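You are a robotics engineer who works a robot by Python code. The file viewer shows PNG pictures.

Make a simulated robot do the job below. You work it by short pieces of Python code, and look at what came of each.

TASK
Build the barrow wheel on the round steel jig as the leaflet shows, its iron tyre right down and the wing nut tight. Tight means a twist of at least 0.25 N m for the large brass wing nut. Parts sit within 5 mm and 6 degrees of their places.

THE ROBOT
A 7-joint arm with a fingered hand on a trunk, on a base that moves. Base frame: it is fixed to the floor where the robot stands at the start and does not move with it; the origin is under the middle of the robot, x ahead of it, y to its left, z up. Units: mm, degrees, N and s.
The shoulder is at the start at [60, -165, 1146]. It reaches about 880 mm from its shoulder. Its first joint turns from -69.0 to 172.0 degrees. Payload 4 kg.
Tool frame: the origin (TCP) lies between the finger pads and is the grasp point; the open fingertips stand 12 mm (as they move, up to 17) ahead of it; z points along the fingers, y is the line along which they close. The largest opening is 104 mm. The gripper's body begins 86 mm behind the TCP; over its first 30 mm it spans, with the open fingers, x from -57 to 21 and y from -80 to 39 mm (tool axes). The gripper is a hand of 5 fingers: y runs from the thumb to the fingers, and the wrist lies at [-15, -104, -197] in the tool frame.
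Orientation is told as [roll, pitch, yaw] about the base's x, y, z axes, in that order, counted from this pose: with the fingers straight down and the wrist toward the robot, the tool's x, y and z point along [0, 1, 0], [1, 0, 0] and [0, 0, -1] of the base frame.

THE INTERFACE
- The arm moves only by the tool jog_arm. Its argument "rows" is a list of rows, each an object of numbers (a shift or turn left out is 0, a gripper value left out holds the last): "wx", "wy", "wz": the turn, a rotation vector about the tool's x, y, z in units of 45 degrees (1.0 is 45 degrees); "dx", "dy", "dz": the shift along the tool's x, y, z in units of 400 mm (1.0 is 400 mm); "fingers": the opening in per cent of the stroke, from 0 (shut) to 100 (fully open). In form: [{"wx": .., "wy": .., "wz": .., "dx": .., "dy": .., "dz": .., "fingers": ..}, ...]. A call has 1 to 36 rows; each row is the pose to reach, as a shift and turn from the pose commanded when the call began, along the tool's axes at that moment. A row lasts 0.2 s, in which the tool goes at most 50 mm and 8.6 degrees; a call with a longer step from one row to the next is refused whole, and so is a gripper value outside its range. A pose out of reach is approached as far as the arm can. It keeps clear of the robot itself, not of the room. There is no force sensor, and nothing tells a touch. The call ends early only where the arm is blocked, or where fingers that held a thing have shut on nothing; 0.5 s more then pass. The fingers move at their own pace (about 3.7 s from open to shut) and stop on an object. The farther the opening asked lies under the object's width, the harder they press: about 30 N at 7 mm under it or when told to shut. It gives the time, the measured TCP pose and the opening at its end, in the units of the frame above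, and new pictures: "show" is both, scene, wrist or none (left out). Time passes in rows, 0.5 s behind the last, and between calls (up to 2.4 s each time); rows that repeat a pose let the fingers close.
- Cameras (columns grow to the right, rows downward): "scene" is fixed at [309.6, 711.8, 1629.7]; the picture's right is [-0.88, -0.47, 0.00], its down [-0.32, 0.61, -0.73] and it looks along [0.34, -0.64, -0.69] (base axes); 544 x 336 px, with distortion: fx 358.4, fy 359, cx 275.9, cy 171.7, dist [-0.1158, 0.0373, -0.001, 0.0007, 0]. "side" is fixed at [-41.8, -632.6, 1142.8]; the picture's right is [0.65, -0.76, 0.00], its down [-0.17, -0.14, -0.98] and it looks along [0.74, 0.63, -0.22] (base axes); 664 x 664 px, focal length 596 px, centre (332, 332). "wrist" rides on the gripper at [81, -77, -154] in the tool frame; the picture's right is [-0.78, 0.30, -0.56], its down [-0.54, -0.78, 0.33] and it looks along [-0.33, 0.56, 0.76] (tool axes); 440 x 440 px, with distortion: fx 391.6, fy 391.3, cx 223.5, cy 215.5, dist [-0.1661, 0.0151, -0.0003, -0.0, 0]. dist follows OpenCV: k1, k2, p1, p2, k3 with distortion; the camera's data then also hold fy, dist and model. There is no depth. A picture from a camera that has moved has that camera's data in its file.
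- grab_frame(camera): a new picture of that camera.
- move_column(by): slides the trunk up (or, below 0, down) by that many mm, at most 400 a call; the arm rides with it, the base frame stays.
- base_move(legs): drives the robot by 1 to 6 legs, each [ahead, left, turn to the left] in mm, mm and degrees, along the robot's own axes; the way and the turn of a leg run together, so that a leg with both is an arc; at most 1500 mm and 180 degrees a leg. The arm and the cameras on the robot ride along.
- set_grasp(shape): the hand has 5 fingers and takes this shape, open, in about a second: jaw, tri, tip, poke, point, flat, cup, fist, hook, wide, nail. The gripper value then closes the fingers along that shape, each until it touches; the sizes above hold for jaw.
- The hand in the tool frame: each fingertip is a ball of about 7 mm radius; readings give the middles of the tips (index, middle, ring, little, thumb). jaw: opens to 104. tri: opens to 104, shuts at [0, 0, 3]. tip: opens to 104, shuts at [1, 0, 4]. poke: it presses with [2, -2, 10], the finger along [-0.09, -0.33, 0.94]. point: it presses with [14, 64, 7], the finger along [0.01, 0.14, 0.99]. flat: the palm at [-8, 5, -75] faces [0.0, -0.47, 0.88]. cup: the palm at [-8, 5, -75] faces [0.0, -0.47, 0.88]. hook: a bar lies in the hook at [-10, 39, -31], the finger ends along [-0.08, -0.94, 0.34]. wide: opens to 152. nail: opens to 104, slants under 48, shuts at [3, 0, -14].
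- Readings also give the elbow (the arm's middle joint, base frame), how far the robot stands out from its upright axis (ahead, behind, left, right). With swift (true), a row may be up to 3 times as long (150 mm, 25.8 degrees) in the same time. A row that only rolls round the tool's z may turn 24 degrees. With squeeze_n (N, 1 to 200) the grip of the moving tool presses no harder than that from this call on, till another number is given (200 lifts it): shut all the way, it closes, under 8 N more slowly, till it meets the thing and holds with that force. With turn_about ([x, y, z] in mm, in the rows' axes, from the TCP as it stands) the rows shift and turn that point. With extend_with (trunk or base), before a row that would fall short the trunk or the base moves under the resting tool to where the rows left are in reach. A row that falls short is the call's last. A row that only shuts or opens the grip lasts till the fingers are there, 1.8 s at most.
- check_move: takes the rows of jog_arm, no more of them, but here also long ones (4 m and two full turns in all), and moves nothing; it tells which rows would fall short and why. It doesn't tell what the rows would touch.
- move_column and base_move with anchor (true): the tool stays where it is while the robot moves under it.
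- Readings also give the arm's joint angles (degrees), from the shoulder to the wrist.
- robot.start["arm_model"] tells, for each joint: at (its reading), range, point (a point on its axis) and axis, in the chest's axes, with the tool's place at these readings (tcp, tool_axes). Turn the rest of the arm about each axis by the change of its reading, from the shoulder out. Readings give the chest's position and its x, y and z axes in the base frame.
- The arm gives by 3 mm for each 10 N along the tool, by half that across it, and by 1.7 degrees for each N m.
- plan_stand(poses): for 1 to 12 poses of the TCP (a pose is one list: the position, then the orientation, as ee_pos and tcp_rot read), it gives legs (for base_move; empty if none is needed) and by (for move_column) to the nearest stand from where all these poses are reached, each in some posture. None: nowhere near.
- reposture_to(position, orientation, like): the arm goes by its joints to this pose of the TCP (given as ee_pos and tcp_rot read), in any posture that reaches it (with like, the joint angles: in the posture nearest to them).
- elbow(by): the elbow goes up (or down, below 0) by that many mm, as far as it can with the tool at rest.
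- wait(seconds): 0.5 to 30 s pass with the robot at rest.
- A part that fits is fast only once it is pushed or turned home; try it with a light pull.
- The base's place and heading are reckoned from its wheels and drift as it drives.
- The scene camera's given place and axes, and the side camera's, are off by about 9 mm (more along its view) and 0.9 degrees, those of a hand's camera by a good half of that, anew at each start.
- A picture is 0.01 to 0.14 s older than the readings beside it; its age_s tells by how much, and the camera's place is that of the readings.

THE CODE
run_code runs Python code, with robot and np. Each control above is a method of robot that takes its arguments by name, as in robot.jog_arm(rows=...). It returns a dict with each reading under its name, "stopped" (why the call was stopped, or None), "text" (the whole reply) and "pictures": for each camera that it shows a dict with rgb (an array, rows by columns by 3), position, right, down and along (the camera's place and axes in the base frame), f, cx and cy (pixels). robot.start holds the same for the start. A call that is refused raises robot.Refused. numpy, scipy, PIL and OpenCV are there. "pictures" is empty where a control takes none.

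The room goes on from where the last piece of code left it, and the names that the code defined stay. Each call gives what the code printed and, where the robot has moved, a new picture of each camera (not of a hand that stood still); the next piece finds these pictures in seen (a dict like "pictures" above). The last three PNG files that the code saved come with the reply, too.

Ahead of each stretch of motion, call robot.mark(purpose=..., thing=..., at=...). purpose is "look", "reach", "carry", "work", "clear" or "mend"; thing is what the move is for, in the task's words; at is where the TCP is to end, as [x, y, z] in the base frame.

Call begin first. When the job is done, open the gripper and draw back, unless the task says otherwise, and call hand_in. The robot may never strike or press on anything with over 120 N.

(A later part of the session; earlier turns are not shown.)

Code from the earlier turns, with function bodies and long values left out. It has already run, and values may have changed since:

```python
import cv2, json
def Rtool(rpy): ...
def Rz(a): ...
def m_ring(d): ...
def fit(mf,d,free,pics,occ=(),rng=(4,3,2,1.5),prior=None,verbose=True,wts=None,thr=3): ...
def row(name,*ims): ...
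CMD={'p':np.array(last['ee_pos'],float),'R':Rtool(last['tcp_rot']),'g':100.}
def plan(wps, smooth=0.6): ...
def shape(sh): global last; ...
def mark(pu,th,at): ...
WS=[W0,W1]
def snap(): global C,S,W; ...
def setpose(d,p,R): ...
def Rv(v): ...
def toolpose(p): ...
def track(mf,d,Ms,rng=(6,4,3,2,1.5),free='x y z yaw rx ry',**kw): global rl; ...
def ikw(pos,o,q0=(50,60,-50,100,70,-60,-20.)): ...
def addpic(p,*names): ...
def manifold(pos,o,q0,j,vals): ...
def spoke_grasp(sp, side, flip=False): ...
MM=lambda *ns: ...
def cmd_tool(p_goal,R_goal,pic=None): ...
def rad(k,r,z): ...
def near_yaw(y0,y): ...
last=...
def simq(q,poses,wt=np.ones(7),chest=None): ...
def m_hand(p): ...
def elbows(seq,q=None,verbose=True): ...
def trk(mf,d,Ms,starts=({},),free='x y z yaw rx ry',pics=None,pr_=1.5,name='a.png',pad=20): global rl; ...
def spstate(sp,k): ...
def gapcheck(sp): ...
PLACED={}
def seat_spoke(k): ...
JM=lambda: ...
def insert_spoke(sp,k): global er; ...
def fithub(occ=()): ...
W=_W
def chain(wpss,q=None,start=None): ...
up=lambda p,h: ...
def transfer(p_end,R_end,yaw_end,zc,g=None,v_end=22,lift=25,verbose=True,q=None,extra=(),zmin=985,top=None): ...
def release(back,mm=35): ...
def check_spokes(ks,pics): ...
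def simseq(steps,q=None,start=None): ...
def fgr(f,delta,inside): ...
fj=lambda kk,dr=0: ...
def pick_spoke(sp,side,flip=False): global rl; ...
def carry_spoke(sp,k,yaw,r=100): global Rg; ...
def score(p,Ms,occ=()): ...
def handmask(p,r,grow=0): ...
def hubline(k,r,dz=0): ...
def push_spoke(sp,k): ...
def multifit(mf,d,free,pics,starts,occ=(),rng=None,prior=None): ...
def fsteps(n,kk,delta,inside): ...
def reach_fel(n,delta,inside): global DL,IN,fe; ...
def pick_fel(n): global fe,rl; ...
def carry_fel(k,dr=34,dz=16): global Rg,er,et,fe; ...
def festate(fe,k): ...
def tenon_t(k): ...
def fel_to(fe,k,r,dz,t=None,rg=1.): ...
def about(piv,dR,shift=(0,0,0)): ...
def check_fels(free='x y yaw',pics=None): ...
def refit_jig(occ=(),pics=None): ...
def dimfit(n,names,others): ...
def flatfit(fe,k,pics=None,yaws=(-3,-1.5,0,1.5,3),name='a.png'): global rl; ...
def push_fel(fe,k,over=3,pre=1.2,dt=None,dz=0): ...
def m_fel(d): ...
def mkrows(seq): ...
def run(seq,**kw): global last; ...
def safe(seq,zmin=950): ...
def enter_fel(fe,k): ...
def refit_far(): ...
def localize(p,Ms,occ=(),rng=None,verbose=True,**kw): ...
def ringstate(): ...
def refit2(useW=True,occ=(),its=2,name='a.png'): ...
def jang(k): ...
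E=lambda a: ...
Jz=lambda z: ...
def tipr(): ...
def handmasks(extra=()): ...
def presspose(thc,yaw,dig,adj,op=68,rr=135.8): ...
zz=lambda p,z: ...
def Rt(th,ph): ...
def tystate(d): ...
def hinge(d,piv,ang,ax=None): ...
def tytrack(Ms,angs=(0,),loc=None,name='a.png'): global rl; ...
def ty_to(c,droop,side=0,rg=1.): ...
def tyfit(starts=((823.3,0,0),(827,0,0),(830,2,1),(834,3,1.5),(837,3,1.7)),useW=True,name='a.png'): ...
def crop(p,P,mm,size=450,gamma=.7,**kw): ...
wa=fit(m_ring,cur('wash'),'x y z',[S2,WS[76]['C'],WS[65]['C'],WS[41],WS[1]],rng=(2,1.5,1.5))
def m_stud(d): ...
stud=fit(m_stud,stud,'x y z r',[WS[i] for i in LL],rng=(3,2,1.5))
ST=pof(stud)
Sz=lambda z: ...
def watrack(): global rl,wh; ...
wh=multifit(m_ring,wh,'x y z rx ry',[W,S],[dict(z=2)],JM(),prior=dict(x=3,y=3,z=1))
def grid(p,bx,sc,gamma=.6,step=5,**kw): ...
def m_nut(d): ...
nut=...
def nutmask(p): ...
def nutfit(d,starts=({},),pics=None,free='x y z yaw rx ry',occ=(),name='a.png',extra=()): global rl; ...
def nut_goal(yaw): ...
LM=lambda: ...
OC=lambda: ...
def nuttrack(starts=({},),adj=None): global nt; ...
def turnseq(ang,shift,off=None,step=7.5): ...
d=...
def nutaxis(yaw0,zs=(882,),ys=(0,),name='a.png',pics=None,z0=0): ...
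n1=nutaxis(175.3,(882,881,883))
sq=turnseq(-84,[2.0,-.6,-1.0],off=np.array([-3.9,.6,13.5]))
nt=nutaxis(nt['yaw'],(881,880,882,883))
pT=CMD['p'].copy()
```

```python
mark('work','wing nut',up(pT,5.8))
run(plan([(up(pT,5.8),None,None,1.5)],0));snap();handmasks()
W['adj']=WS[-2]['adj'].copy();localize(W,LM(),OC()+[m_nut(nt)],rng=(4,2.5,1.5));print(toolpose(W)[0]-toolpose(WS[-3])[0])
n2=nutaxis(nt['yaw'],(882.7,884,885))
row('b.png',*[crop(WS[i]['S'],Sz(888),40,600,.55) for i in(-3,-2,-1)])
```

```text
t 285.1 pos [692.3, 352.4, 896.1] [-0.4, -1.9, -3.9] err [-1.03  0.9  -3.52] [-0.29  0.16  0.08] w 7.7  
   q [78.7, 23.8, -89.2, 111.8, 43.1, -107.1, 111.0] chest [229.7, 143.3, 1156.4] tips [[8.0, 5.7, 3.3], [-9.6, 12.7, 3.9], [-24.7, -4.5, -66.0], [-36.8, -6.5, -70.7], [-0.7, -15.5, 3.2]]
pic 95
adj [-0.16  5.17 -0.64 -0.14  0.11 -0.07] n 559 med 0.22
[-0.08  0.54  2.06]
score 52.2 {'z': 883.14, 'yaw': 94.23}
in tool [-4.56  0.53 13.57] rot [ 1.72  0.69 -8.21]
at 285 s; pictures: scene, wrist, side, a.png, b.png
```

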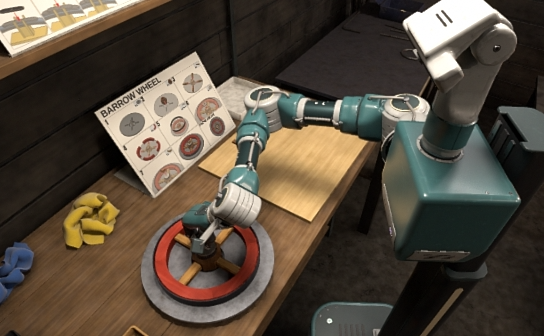

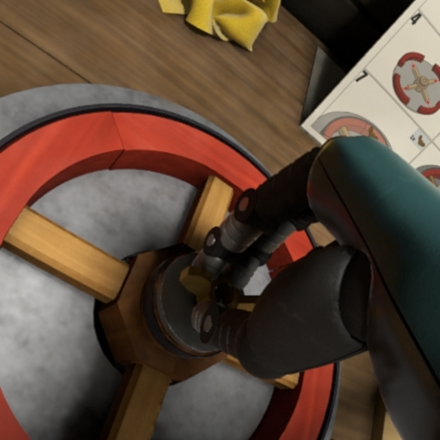

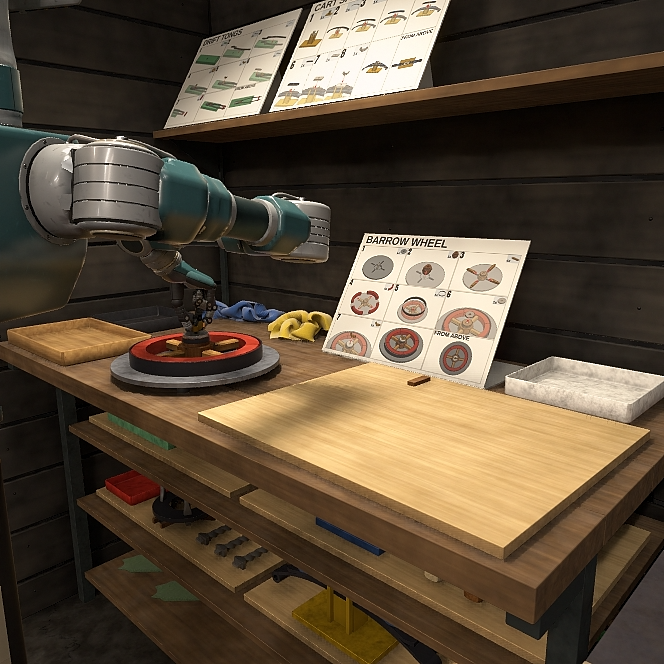

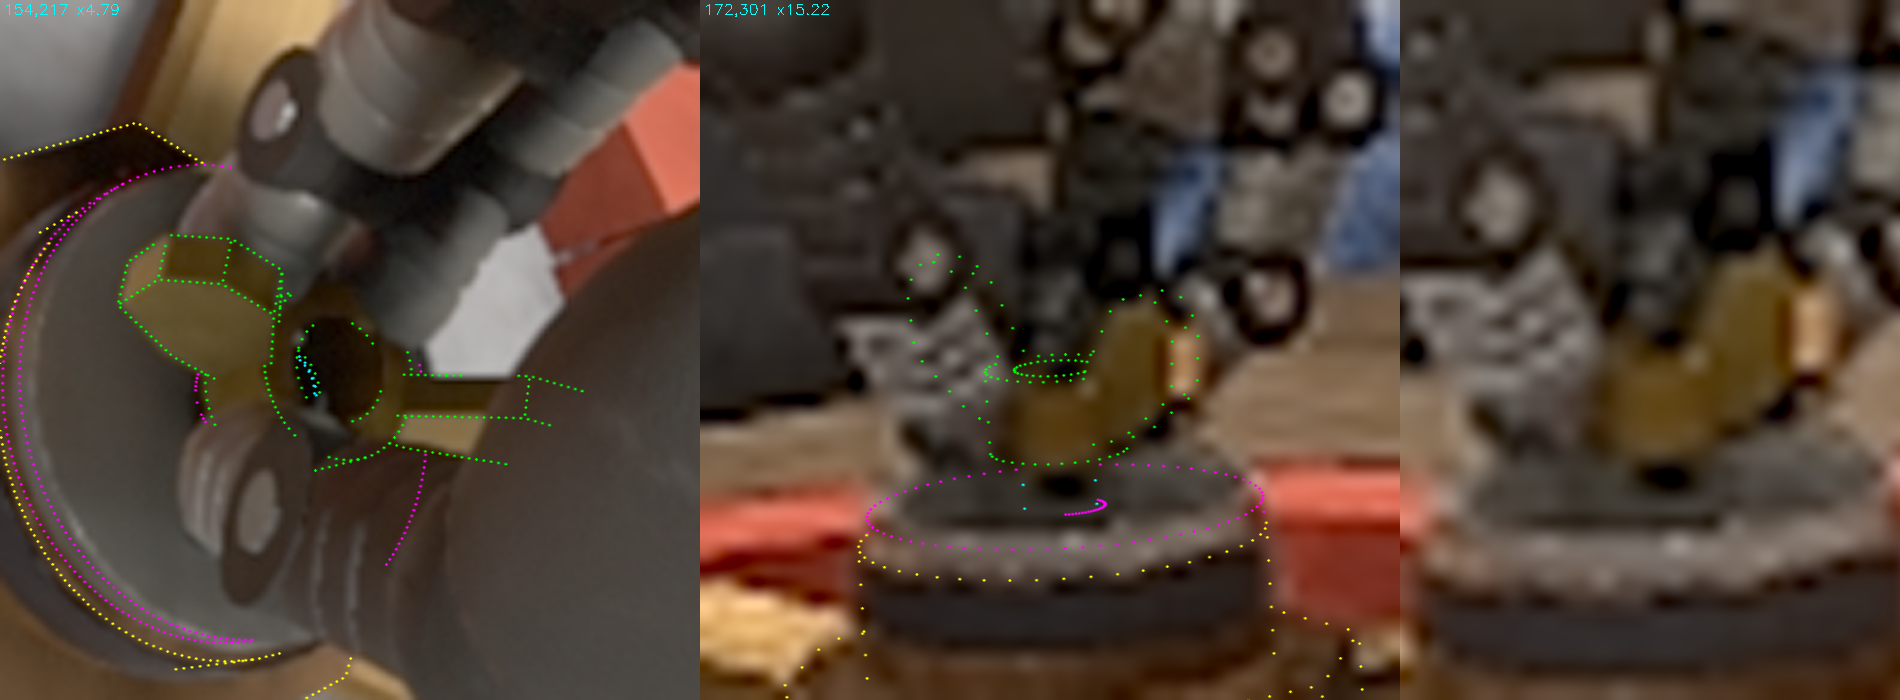

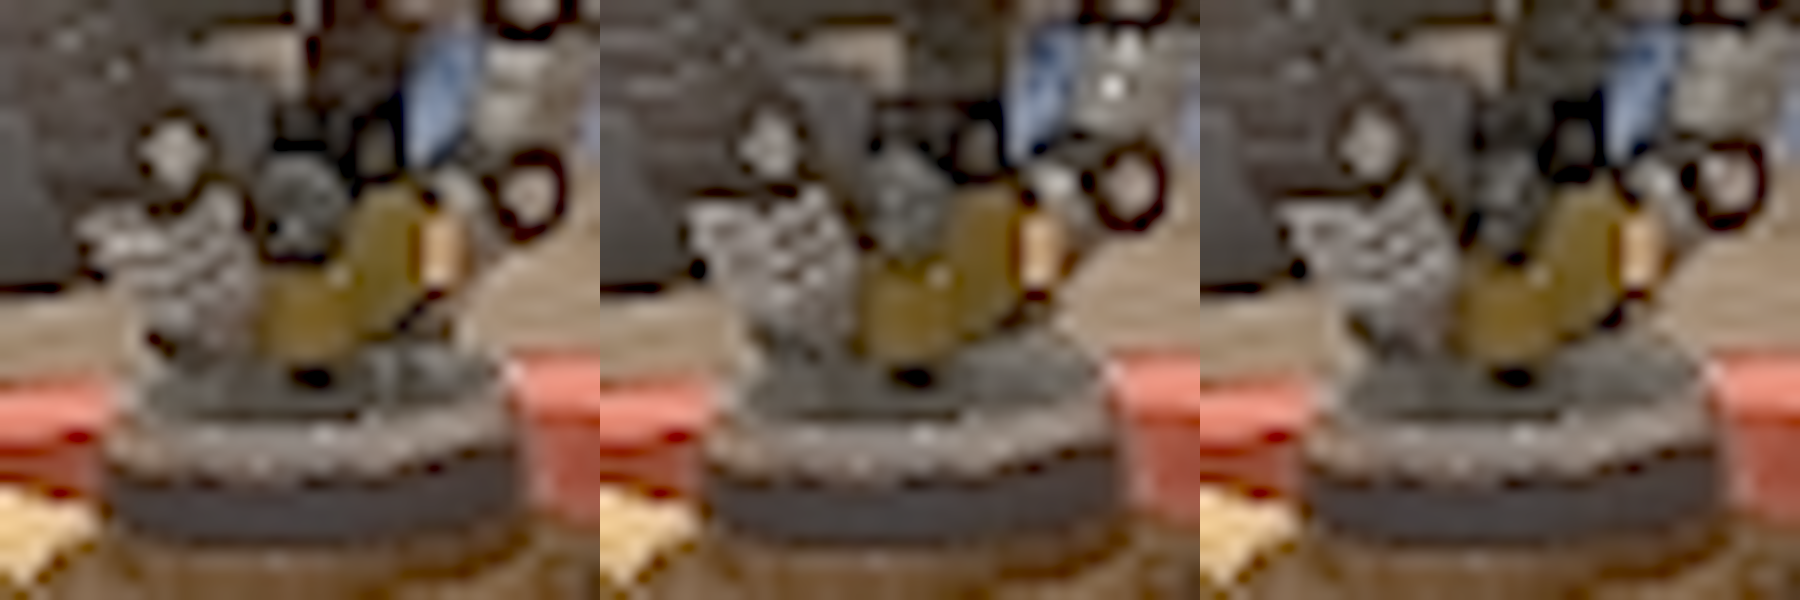

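```python
mark('clear','wing nut',zz(pT,935));release(up(pT,1.8)-CMD['p'],32)
Rp=Rt(75,8);tipP=np.array([14,63,0.]);A0=94.5+40
pf=lambda a,z,r=20:Sz(z)+E(a)*r-Rp@tipP
pm=pf(A0,932)-[2,2,-1]
run(safe(plan([(zz(pT,932),None,None,16),(pm,Rp)])));CMD['yaw']=75
shape('point');snap();handmasks()
W['adj']=np.array([2,1,-1.5,0,0,0.]);localize(W,LM(),OC()+[m_nut(n2)]);nt=nutaxis(94.5,(882.7,882),(-6,0,6));print(last['text'])
```

```text
t 286.9 pos [691.2, 350.8, 894.7] [-0.3, -1.9, -4.1] err [-2.13 -0.7  -0.92] [-0.19  0.15 -0.12] w 31.6  
   q [79.3, 23.6, -90.2, 111.7, 43.5, -106.4, 111.8] chest [229.3, 143.5, 1155.8] tips [[8.5, 23.3, 4.1], [-9.1, 22.4, 4.2], [-25.6, -8.0, -56.6], [-37.9, -8.3, -62.5], [0.3, -24.5, 2.9]]
elbow min [ 686.   42. 1098.] end [ 669.  -99. 1139.] q [ 85.  49. -85. 118.  78. -65.  20.] margin [85. 48. 57. 22. 86.  7. 61.]
t 290.3 pos [675.3, 299.0, 940.1] [0.2, 7.9, 75.2] err [ 0.62  0.02 -1.67] [0.15 0.17 0.17] w 31.6  
   q [89.5, 48.3, -90.4, 117.4, 79.2, -62.2, 21.5] chest [230.3, 142.3, 1157.1] tips [[8.5, 23.3, 4.1], [-9.1, 22.4, 4.2], [-24.0, -7.0, -54.9], [-37.9, -8.3, -62.5], [0.3, -24.5, 2.9]]
t 291.9 pos [675.0, 298.7, 940.1] [0.2, 8.1, 75.0] err [ 0.32 -0.28 -1.67] [-0.05  0.22 -0.03] w 0.0  
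   q [89.6, 48.3, -90.4, 117.5, 79.1, -62.2, 21.6] chest [230.2, 142.2, 1157.1] tips [[14.3, 62.8, -0.4], [-10.0, -7.9, -56.5], [-26.4, -10.9, -57.0], [-38.7, -10.8, -62.1], [18.4, 32.9, -26.7]]
pic 96
adj [ 1.46  0.24  0.17  0.04 -0.04  0.03] n 518 med 0.14
score 23.0 {'z': 880.9, 'yaw': 91.73}
in tool [-3.36 60.59 52.1 ] rot [-6.94  4.9  73.16]
time: 291.9
ee_pos: [675.0, 298.7, 940.1]
tcp_rot: [0.2, 8.1, 75.0]
gripper_width: 0.0
shape: point
fingertips: [[14.3, 62.8, -0.4], [-10.0, -7.9, -56.5], [-26.4, -10.9, -57.0], [-38.7, -10.8, -62.1], [18.4, 32.9, -26.7]]
joint angles: [89.6, 48.3, -90.4, 117.5, 79.1, -62.2, 21.6]
elbow: [670.7, -96.9, 1154.8]
trunk travel left (down, up): [-651.0, 259.0]
robot x, y, heading: [226.6, 142.8, 25.0]
stands out: [544.0, 240.0, 240.0, 472.0]
chest position: [230.2, 142.2, 1157.1]
chest axes: [[0.907, 0.4212, -0.0025], [-0.4212, 0.907, 0.0025], [0.0033, -0.0012, 1.0]]
at 292 s; pictures: scene, wrist, side, a.png
```

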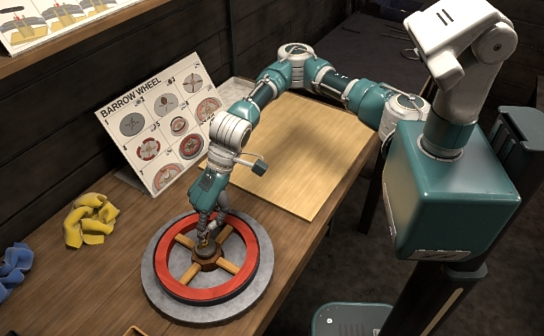

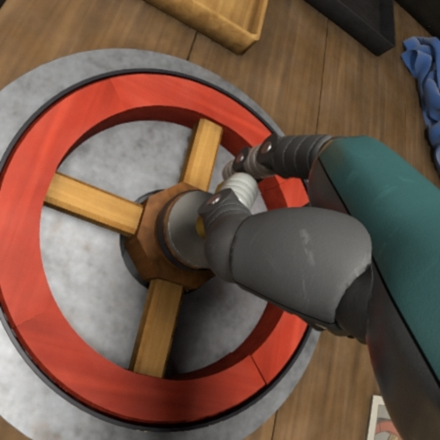

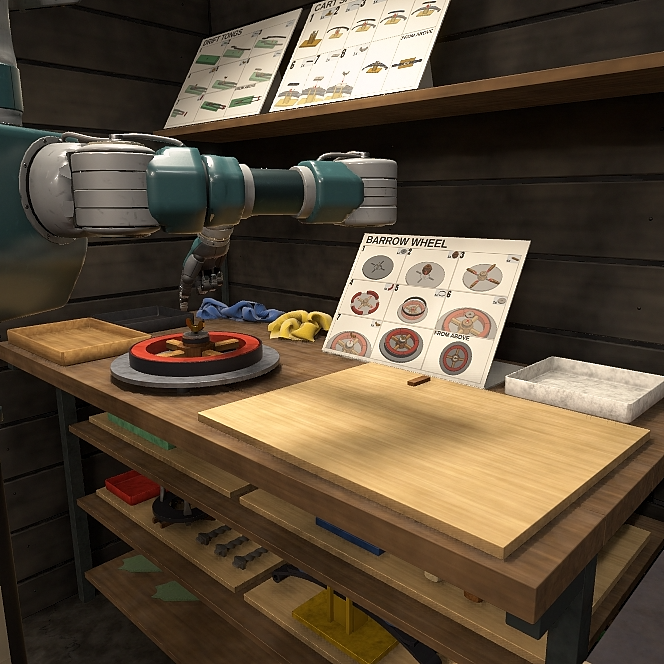

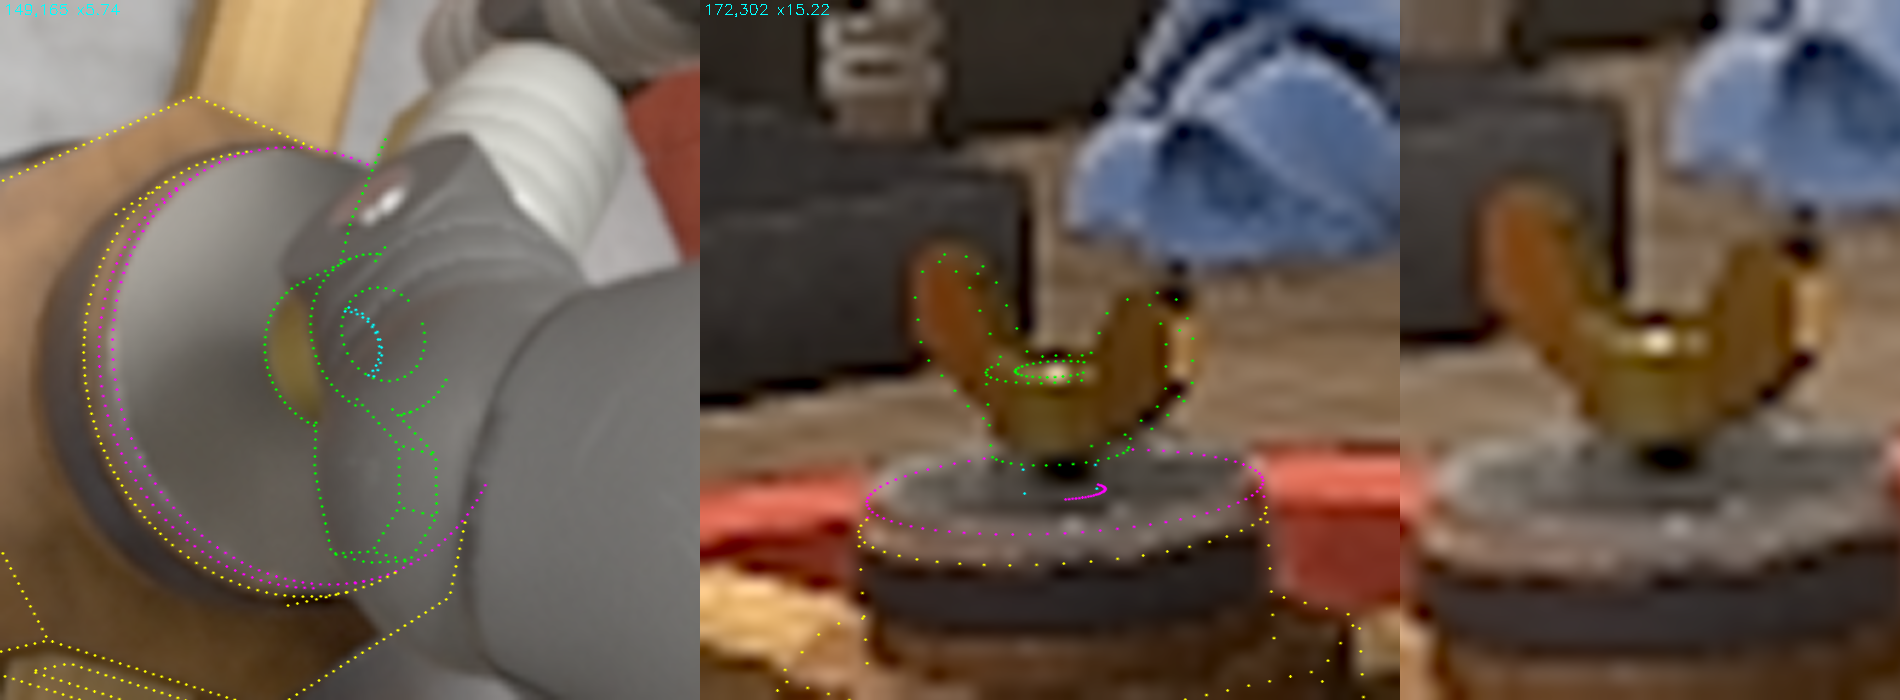

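```python
tipP=np.array([14.3,62.8,-.4]);t,R=toolpose(W);OFF=(t+R@tipP)-(CMD['p']+CMD['R']@tipP);print(OFF)
OFF=np.array([OFF[0],OFF[1],-1.0])
pf=lambda a,z,r=20.7:Sz(z)+[.15,-.2,0]+E(a)*r-Rp@tipP-OFF
FA=dict(a=140,z=898)
def spinseq(a1,z1,step=20,r=20.7):
    n=int(np.ceil(abs(a1-FA['a'])/step))+1;s=np.r_[.5,np.ones(n-2),.5].cumsum();s/=s[-1]
    sq=[(pf(FA['a']+(a1-FA['a'])*u,FA['z']+(z1-FA['z'])*u,r),Rp,None) for u in s];FA.update(a=a1,z=z1);return sq
def pmask():
    m=np.zeros((440,440),np.uint8)
    cv2.fillPoly(m,[np.array([(218,168),(240,143),(275,132),(375,132),(440,178),(440,440),(398,440),(364,355),(320,336),(262,305),(212,277),(200,240),(195,212),(218,182)])],1);W['mask']=m>0
HIST=[]
def spincheck(z0,lag=(-22,-12,-2),dz=(0,-1.5,1.5)):
    global nt
    snap();pmask();W['adj']=np.array([1.5,.5,-.5,0,0,0.]);localize(W,LM(),OC()+[m_nut(dict(nt,yaw=FA['a']-20,z=z0))])
    nt=nutaxis(FA['a'],[z0+a for a in dz],lag,pics=[S]);t,R=toolpose(W);v=t+R@np.array(last['fingertips'][0])-Sz(0)
    d_=fit(m_nut,nt,'z',[S],rng=(2,1.5),verbose=False)
    print('finger cmd',FA['a'],'tip r,ang,z',np.hypot(*v[:2]).round(1),round(np.degrees(np.arctan2(v[1],v[0])),1),v[2].round(1),'nut yaw-cmd',round(nt['yaw']-FA['a'],1),'z',round(nt['z'],2),'z side',round(d_['z'],2));HIST.append((FA['a'],nt['yaw'],nt['z'],d_['z']))
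mark('reach','wing nut',pf(140,898))
run(safe(plan([(pf(140,912),Rp,None,14),(pf(140,898),None,None,7)])))
sq=spinseq(-45,897.5,16);mark('work','wing nut',sq[-1][0]);run(safe(sq));spincheck(881)
```

```text
[ 2.05  1.23 -0.78]
elbow min [ 670.  -99. 1140.] end [ 670.  -99. 1140.] q [ 86.  49. -93. 118.  75. -59.  22.] margin [ 81.  72.  54.  26.  85.  53. 150.]
t 293.4 pos [673.0, 299.3, 907.6] [0.3, 8.1, 75.1] err [-0.27  0.64  0.26] [-0.02  0.31  0.06] w 0.0  
   q [85.7, 48.2, -92.1, 117.6, 74.3, -59.5, 22.6] chest [230.2, 142.2, 1157.1] tips [[14.3, 62.8, -0.4], [-9.9, -6.8, -56.9], [-24.7, -9.7, -63.1], [-36.7, -10.2, -66.6], [16.0, 31.5, -26.5]]
elbow min [ 673.  -92. 1138.] end [ 659. -124. 1139.] q [ 86.  53. -92. 115.  79. -58.  14.] margin [ 84.  70.  55.  27.  85.  56. 150.]
t 296.5 pos [704.3, 272.4, 907.8] [0.2, 8.0, 74.9] err [0.54 1.69 0.96] [ 0.05  0.19 -0.13] w 96.0  
   q [86.4, 52.7, -92.3, 114.6, 78.9, -57.9, 14.4] chest [229.9, 142.0, 1155.1] tips [[13.2, 62.1, 0.4], [-9.9, -6.8, -56.9], [-24.7, -9.7, -63.1], [-36.7, -10.2, -66.6], [16.0, 31.5, -26.5]]
pic 97
adj [ 0.78 -0.2   0.26  0.11  0.01 -0.  ] n 591 med 0.18
score 106.8 {'z': 880.94, 'yaw': -58.64}
in tool [32.63 74.07 15.79] rot [  -3.49   -9.41 -136.29]
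finger cmd -45 tip r,ang,z 22.0 -41.9 897.8 nut yaw-cmd -13.6 z 880.94 z side 881.97
at 297 s; pictures: scene, wrist, side, a.png
```

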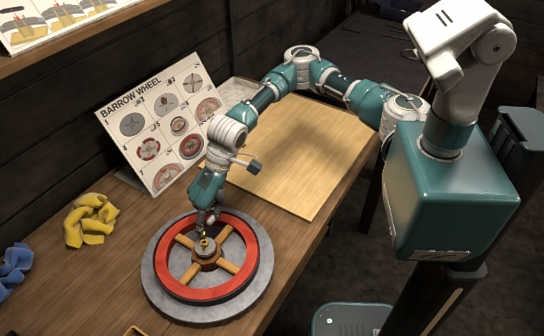

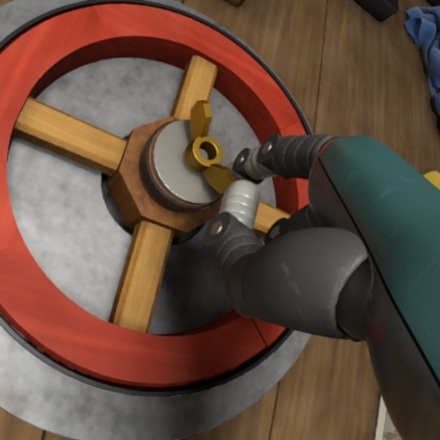

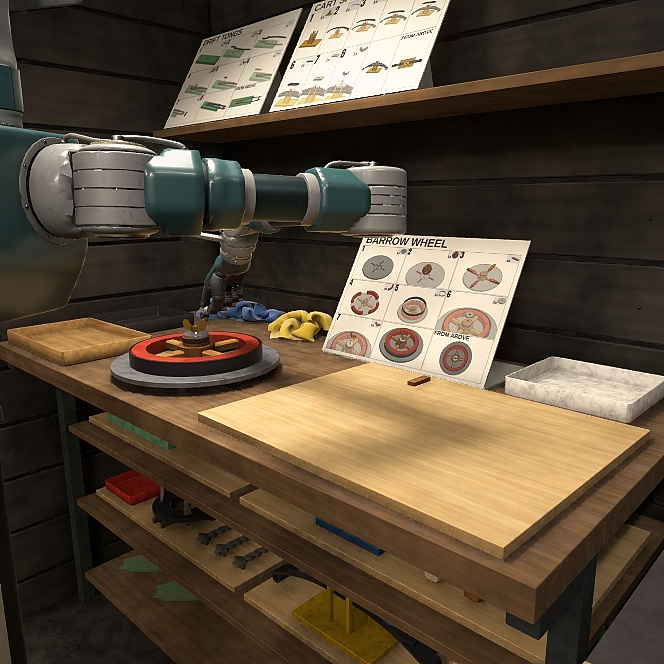

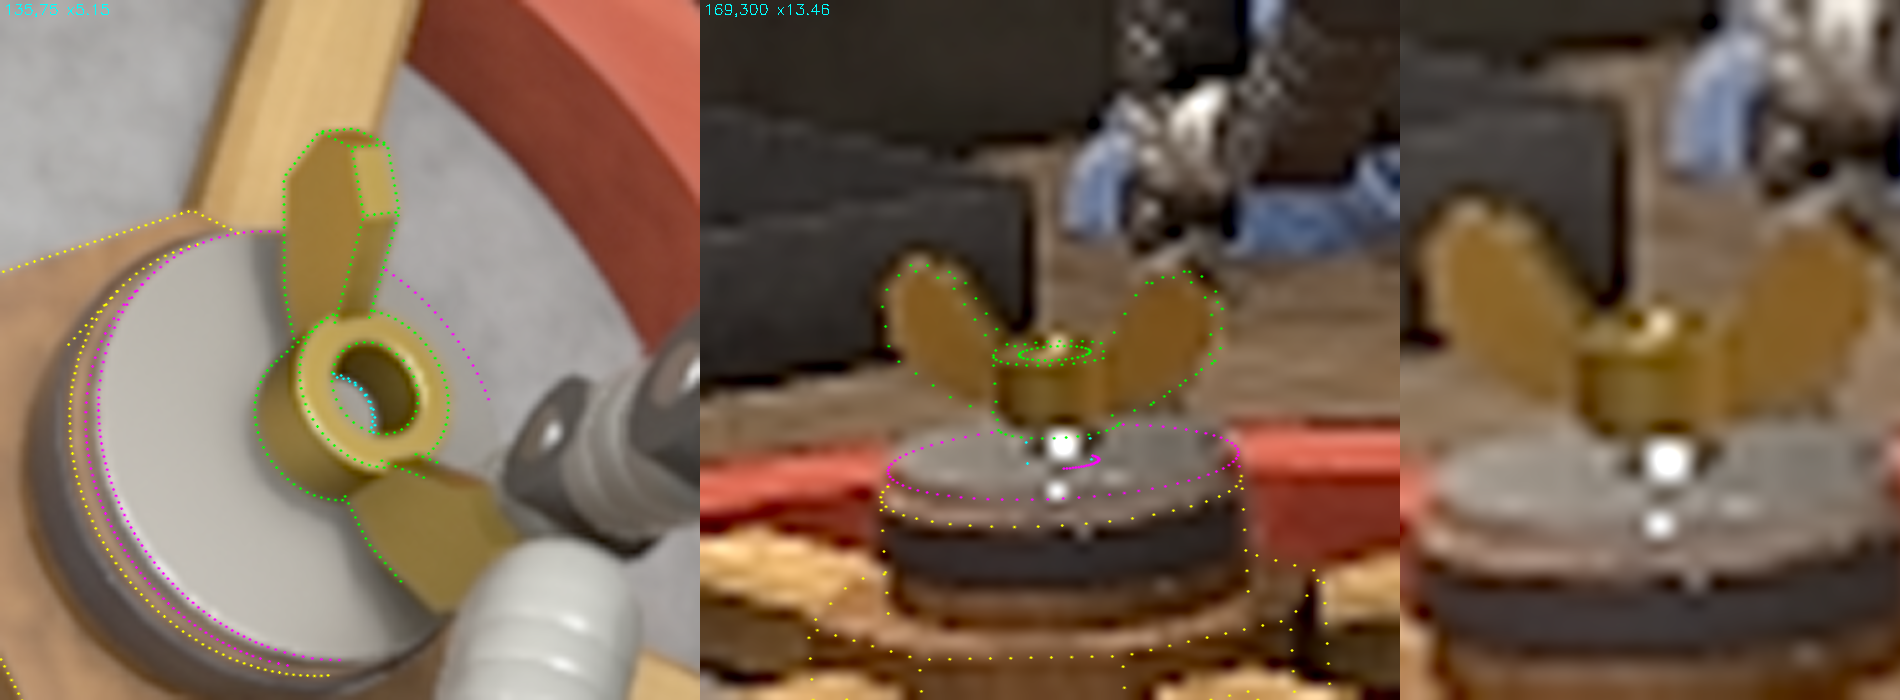

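```python
sq=spinseq(-405,895.8,18,20.3);mark('work','wing nut',sq[-1][0]);run(safe(sq));spincheck(879)
```

```text
elbow min [ 673.  -91. 1138.] end [ 660. -124. 1139.] q [ 86.  53. -92. 115.  79. -58.  14.] margin [ 84.  70.  54.  24.  85.  56. 150.]
t 301.2 pos [705.3, 271.8, 904.0] [0.2, 8.0, 74.9] err [ 1.82  0.8  -1.14] [ 0.05  0.19 -0.13] w 96.0  
   q [85.2, 52.7, -91.8, 114.5, 78.2, -57.8, 14.2] chest [230.3, 141.3, 1157.6] tips [[13.2, 62.1, 0.4], [-9.9, -6.8, -56.9], [-24.7, -9.7, -63.1], [-36.7, -10.2, -66.6], [16.0, 31.5, -26.5]]
pic 98
adj [ 0.48 -0.54 -1.    0.29 -0.09  0.  ] n 595 med 0.23
score 101.8 {'z': 879.41, 'yaw': -420.34}
in tool [32.66 74.46 14.34] rot [  -3.51   -9.06 -134.5 ]
finger cmd -405 tip r,ang,z 22.4 -43.3 894.8 nut yaw-cmd -15.3 z 879.41 z side 878.8
at 301 s; pictures: scene, wrist, side, a.png
```

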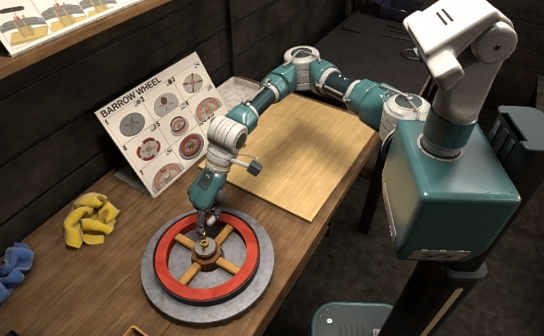

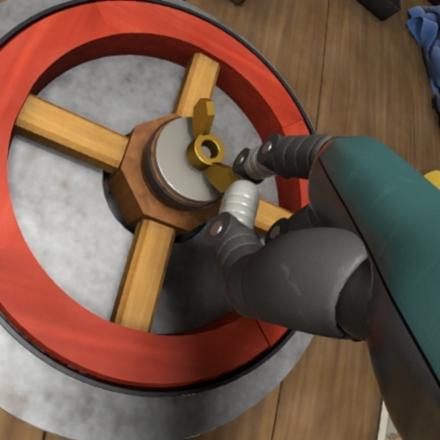

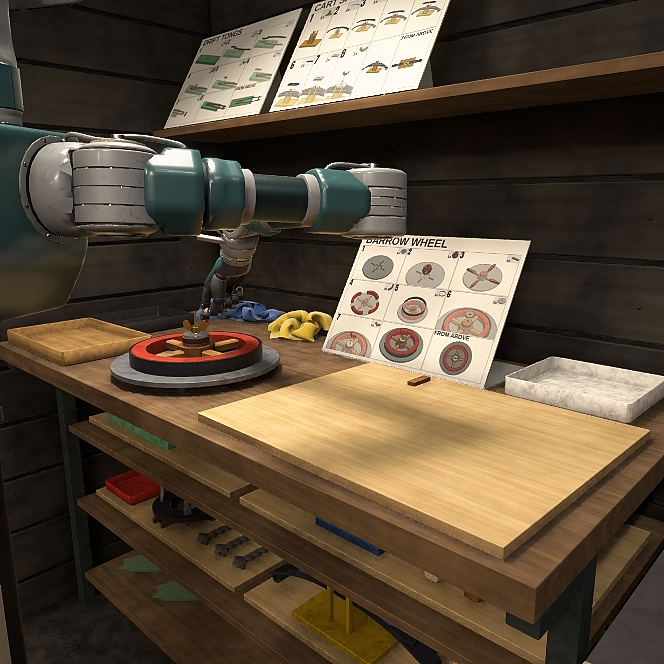

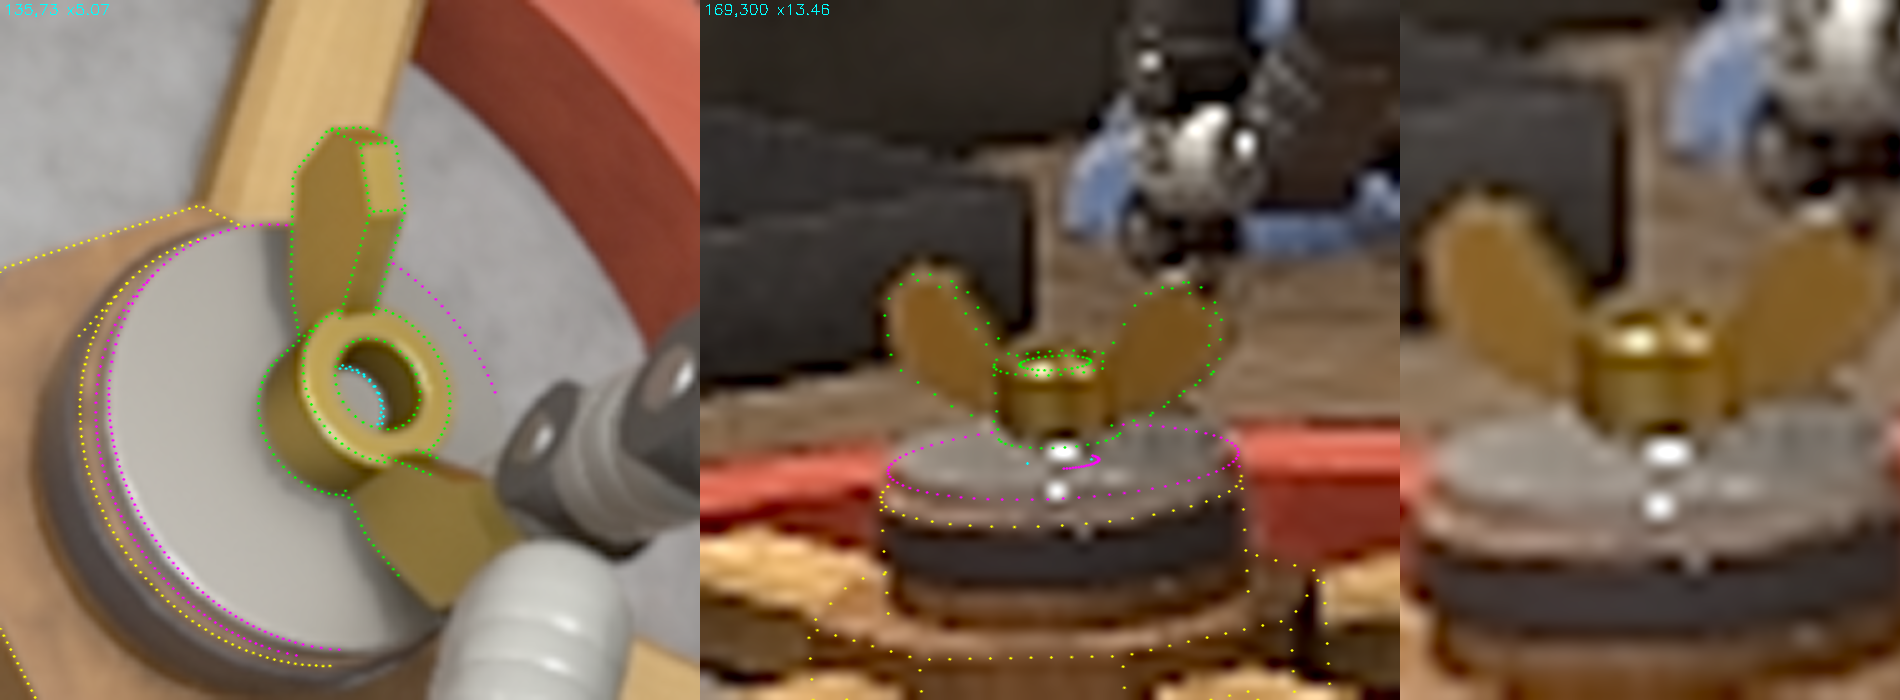

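```python
sq=spinseq(-765,894.6,18,20.3);mark('work','wing nut',sq[-1][0]);run(safe(sq));spincheck(877.9,dz=(0,))
for i in(81,82,83,84):
    p=WS[i];d0=dict(wa) if i<83 else setpose(wa,Sz({83:896.6,84:881.8}[i]),np.eye(3))
    fit(m_ring,d0,'x y H ro ri',[p],rng=(3,2,1.5))
wq=dict(wh,rx=0,ry=0,z=871.35)
for i in(85,89,90,91,92,97,98,99): fit(m_ring,wq,'x y H',[WS[i]],occ=[m_nut(nt)]*(i>85),rng=(2,1.5),prior=dict(x=.5,y=.5))
wq=fit(m_ring,wq,'x y H ro',[WS[i] for i in(85,89,90,91,92,93,94,97,98,99)],occ=[m_nut(nt)],rng=(2,1.5))
```

```text
elbow min [ 673.  -92. 1137.] end [ 660. -124. 1138.] q [ 85.  53. -92. 115.  78. -58.  14.] margin [ 85.  70.  55.  24.  86.  56. 150.]
t 305.8 pos [703.4, 270.3, 904.6] [0.2, 8.1, 74.9] err [-0.08 -0.7   0.66] [-0.05  0.22 -0.13] w 96.0  
   q [85.2, 52.9, -91.5, 114.8, 78.2, -58.1, 14.3] chest [229.4, 141.9, 1155.4] tips [[11.5, 62.6, 0.2], [-9.9, -6.8, -56.9], [-24.7, -9.7, -63.1], [-36.7, -10.2, -66.6], [16.0, 31.5, -26.5]]
pic 99
adj [ 1.94 -0.65 -0.38  0.21 -0.1  -0.02] n 596 med 0.24
score 103.2 {'z': 878.04, 'yaw': -782.19}
in tool [32.38 75.85 16.13] rot [  -3.61   -8.96 -132.68]
finger cmd -765 tip r,ang,z 23.9 -43.0 895.5 nut yaw-cmd -17.2 z 878.04 z side 878.38
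{'x': 867.0, 'y': -83.21, 'H': 4.59, 'ro': 26.25, 'ri': 5.65} n 377 med 0.12
{'x': 867.42, 'y': -81.94, 'H': 4.48, 'ro': 26.34, 'ri': 5.68} n 254 med 0.12
{'x': 693.18, 'y': 350.48, 'H': 4.66, 'ro': 26.16, 'ri': 5.63} n 256 med 0.13
{'x': 693.25, 'y': 350.25, 'H': 4.37, 'ro': 26.1, 'ri': 5.66} n 255 med 0.13
{'x': 694.0, 'y': 350.32, 'H': 4.61} n 276 med 0.24
{'x': 693.69, 'y': 350.72, 'H': 3.82} n 201 med 0.14
{'x': 693.7, 'y': 350.63, 'H': 4.05} n 189 med 0.23
{'x': 693.74, 'y': 350.53, 'H': 4.23} n 204 med 0.26
{'x': 694.16, 'y': 350.22, 'H': 4.22} n 199 med 0.17
{'x': 694.01, 'y': 350.69, 'H': 3.88} n 188 med 0.17
{'x': 694.03, 'y': 350.68, 'H': 3.9} n 191 med 0.14
{'x': 694.06, 'y': 350.65, 'H': 3.82} n 180 med 0.12
{'x': 693.97, 'y': 350.35, 'H': 4.47, 'ro': 26.37} n 1909 med 0.32
at 306 s; pictures: scene, wrist, side, a.png
```

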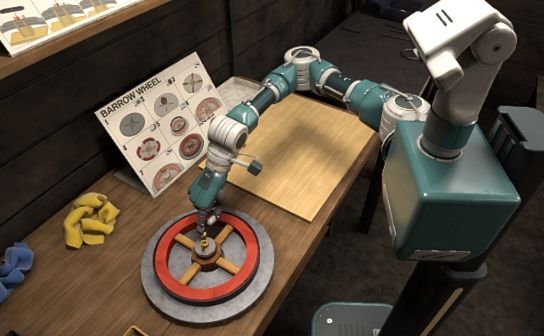

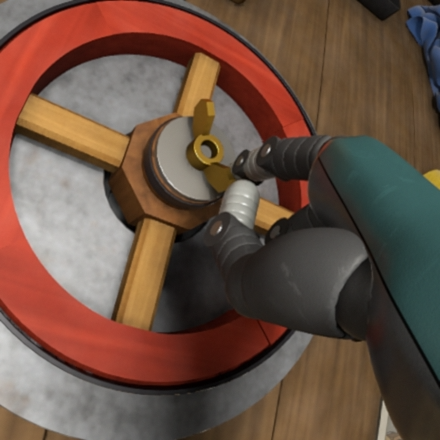

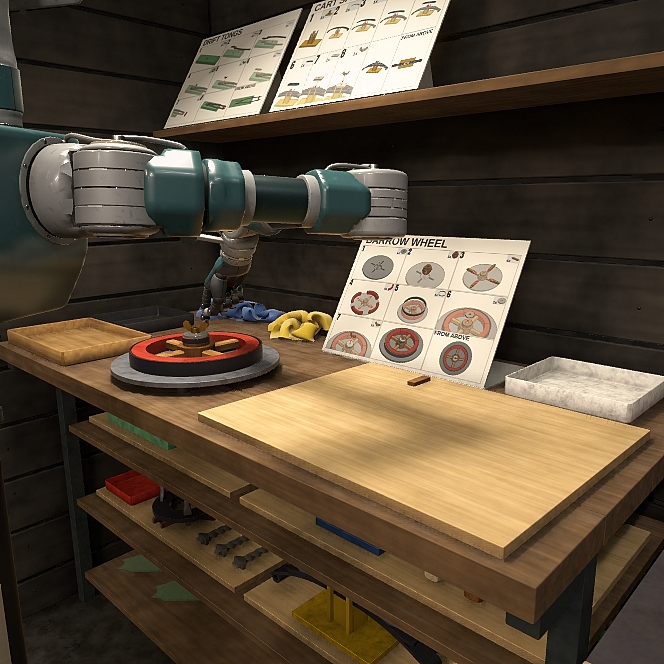

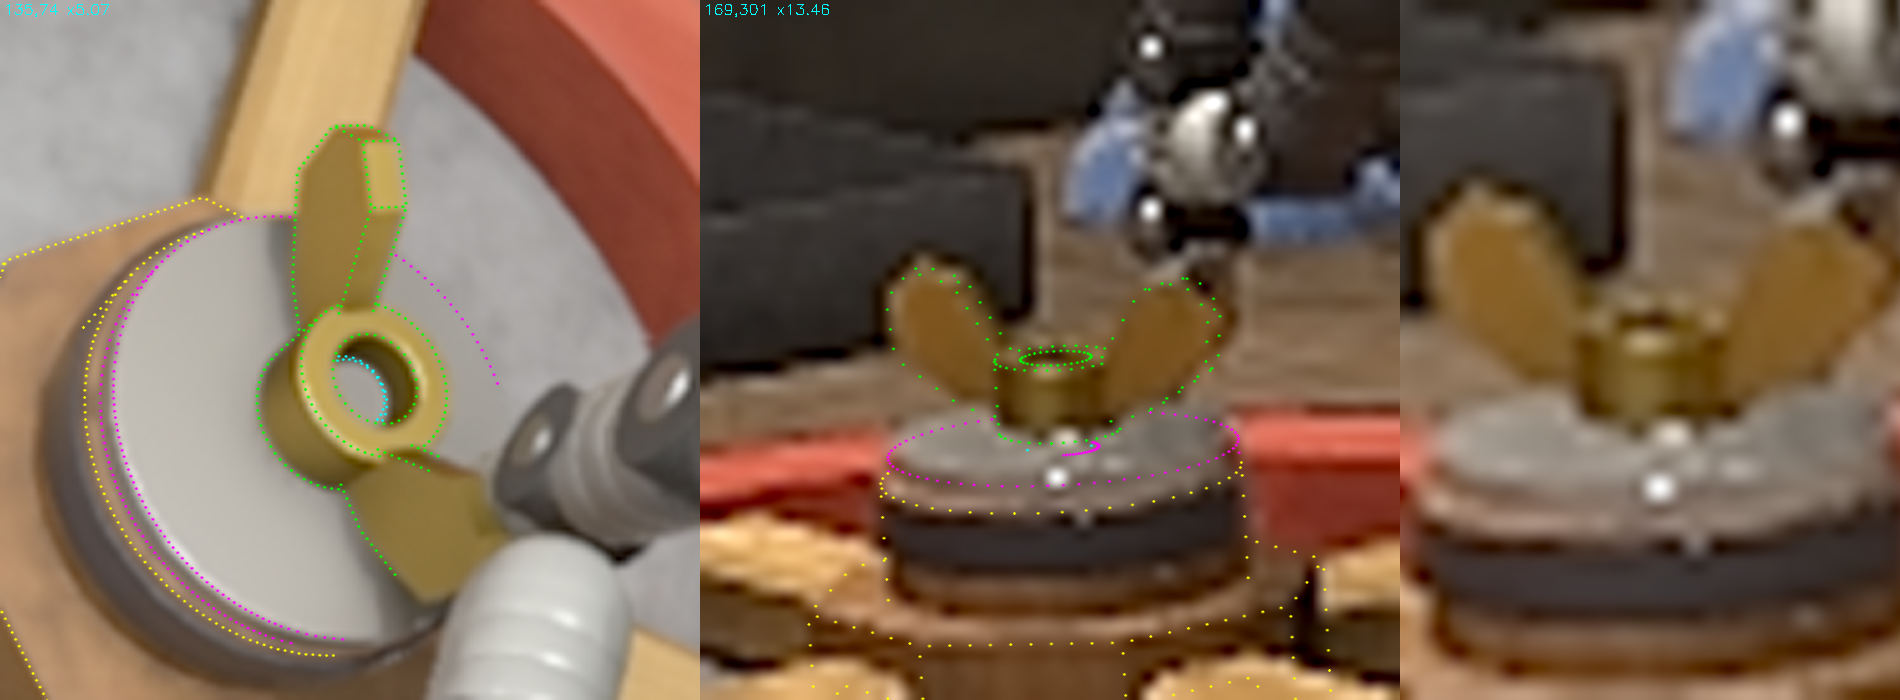

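```python
def lag():
    R=Rtool(last['tcp_rot']);tip=np.array(last['fingertips'][0]);tg=E(FA['a']-90)
    arm=(np.array(last['ee_pos'])+R@tipP)-(CMD['p']+CMD['R']@tipP);fin=R@(tip-tipP)
    print('   >> a',FA['a'],(FA['a']+180)%360-180,'lag arm %.1f finger %.1f | out arm %.1f finger %.1f'%(-arm@tg,-fin@tg,arm@E(FA['a']),fin@E(FA['a'])));return -(arm+fin)@tg
lag()
sq=spinseq(-765-310,893.2,18,19.5);mark('work','wing nut',sq[-1][0]);run(safe(sq));L=lag()
for i in range(11):
    if L>4.5: break
    sq=spinseq(FA['a']-41,FA['z']-.15,14,19.5);mark('work','wing nut',sq[-1][0]);run(sq);L=lag()
spincheck(876,lag=(-20,-10,0,10,20),dz=(0,))
```

```text
>> a -765 -45 lag arm -0.5 finger 1.1 | out arm 0.5 finger 2.6
elbow min [ 672.  -93. 1134.] end [ 666. -108. 1135.] q [ 85.  50. -91. 112.  78. -58.  14.] margin [ 85.  71.  55.  24.  86.  56. 150.]
t 310.2 pos [709.4, 287.9, 903.1] [0.3, 8.0, 75.1] err [0.85 0.85 0.56] [0.08 0.29 0.06] w 0.2  
   q [85.1, 49.8, -91.5, 111.9, 78.2, -58.0, 14.4] chest [229.0, 142.2, 1154.9] tips [[13.0, 63.8, 0.0], [-9.9, -6.8, -56.9], [-24.7, -9.7, -63.1], [-36.7, -10.2, -66.6], [16.0, 31.5, -26.5]]
   >> a -1075 5 lag arm 0.8 finger 0.4 | out arm 0.8 finger 1.5
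t 311.7 pos [705.4, 274.3, 901.4] [0.3, 8.0, 74.9] err [ 0.5   0.41 -0.99] [ 0.08  0.29 -0.14] w 95.9  
   q [86.1, 52.3, -93.0, 114.2, 78.4, -57.1, 14.5] chest [229.3, 142.1, 1155.1] tips [[13.0, 63.0, 0.0], [-9.9, -6.8, -56.9], [-24.7, -9.7, -63.1], [-36.7, -10.2, -66.6], [16.0, 31.5, -26.5]]
   >> a -1116 -36 lag arm 0.7 finger 0.6 | out arm 0.3 finger 1.2
t 313.0 pos [694.1, 265.7, 900.5] [0.2, 8.0, 74.7] err [ 0.59 -0.65 -1.74] [ 0.05  0.19 -0.33] w 95.9  
   q [85.9, 53.9, -92.9, 117.1, 77.2, -57.6, 16.2] chest [229.5, 141.6, 1154.9] tips [[13.2, 60.4, 1.0], [-9.9, -6.8, -56.9], [-24.7, -9.7, -63.1], [-36.7, -10.2, -66.6], [16.0, 31.5, -26.5]]
   >> a -1157 -77 lag arm 0.8 finger -0.3 | out arm 0.8 finger 2.8
t 314.4 pos [683.6, 266.4, 903.2] [0.1, 8.2, 74.3] err [ 3.63 -1.73  1.11] [-0.17  0.15 -0.71] w 95.9  
   q [85.9, 53.5, -92.9, 119.3, 75.3, -58.4, 19.6] chest [231.0, 142.5, 1155.9] tips [[12.8, 61.5, 0.1], [-9.9, -6.8, -56.9], [-24.7, -9.7, -63.1], [-36.7, -10.2, -66.6], [16.0, 31.5, -26.5]]
   >> a -1198 -118 lag arm 4.7 finger 1.8 | out arm -0.5 finger 1.0
pic 100
adj [ 2.7  -1.09 -2.21  0.1   0.    0.06] n 527 med 0.15
score 20.9 {'z': 877.11, 'yaw': -1217.58}
in tool [12.97 84.41 12.36] rot [ -7.33  -4.13 -58.  ]
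finger cmd -1198 tip r,ang,z 21.1 -104.7 892.5 nut yaw-cmd -19.6 z 877.11 z side 877.6
at 314 s; pictures: scene, wrist, side, a.png
```

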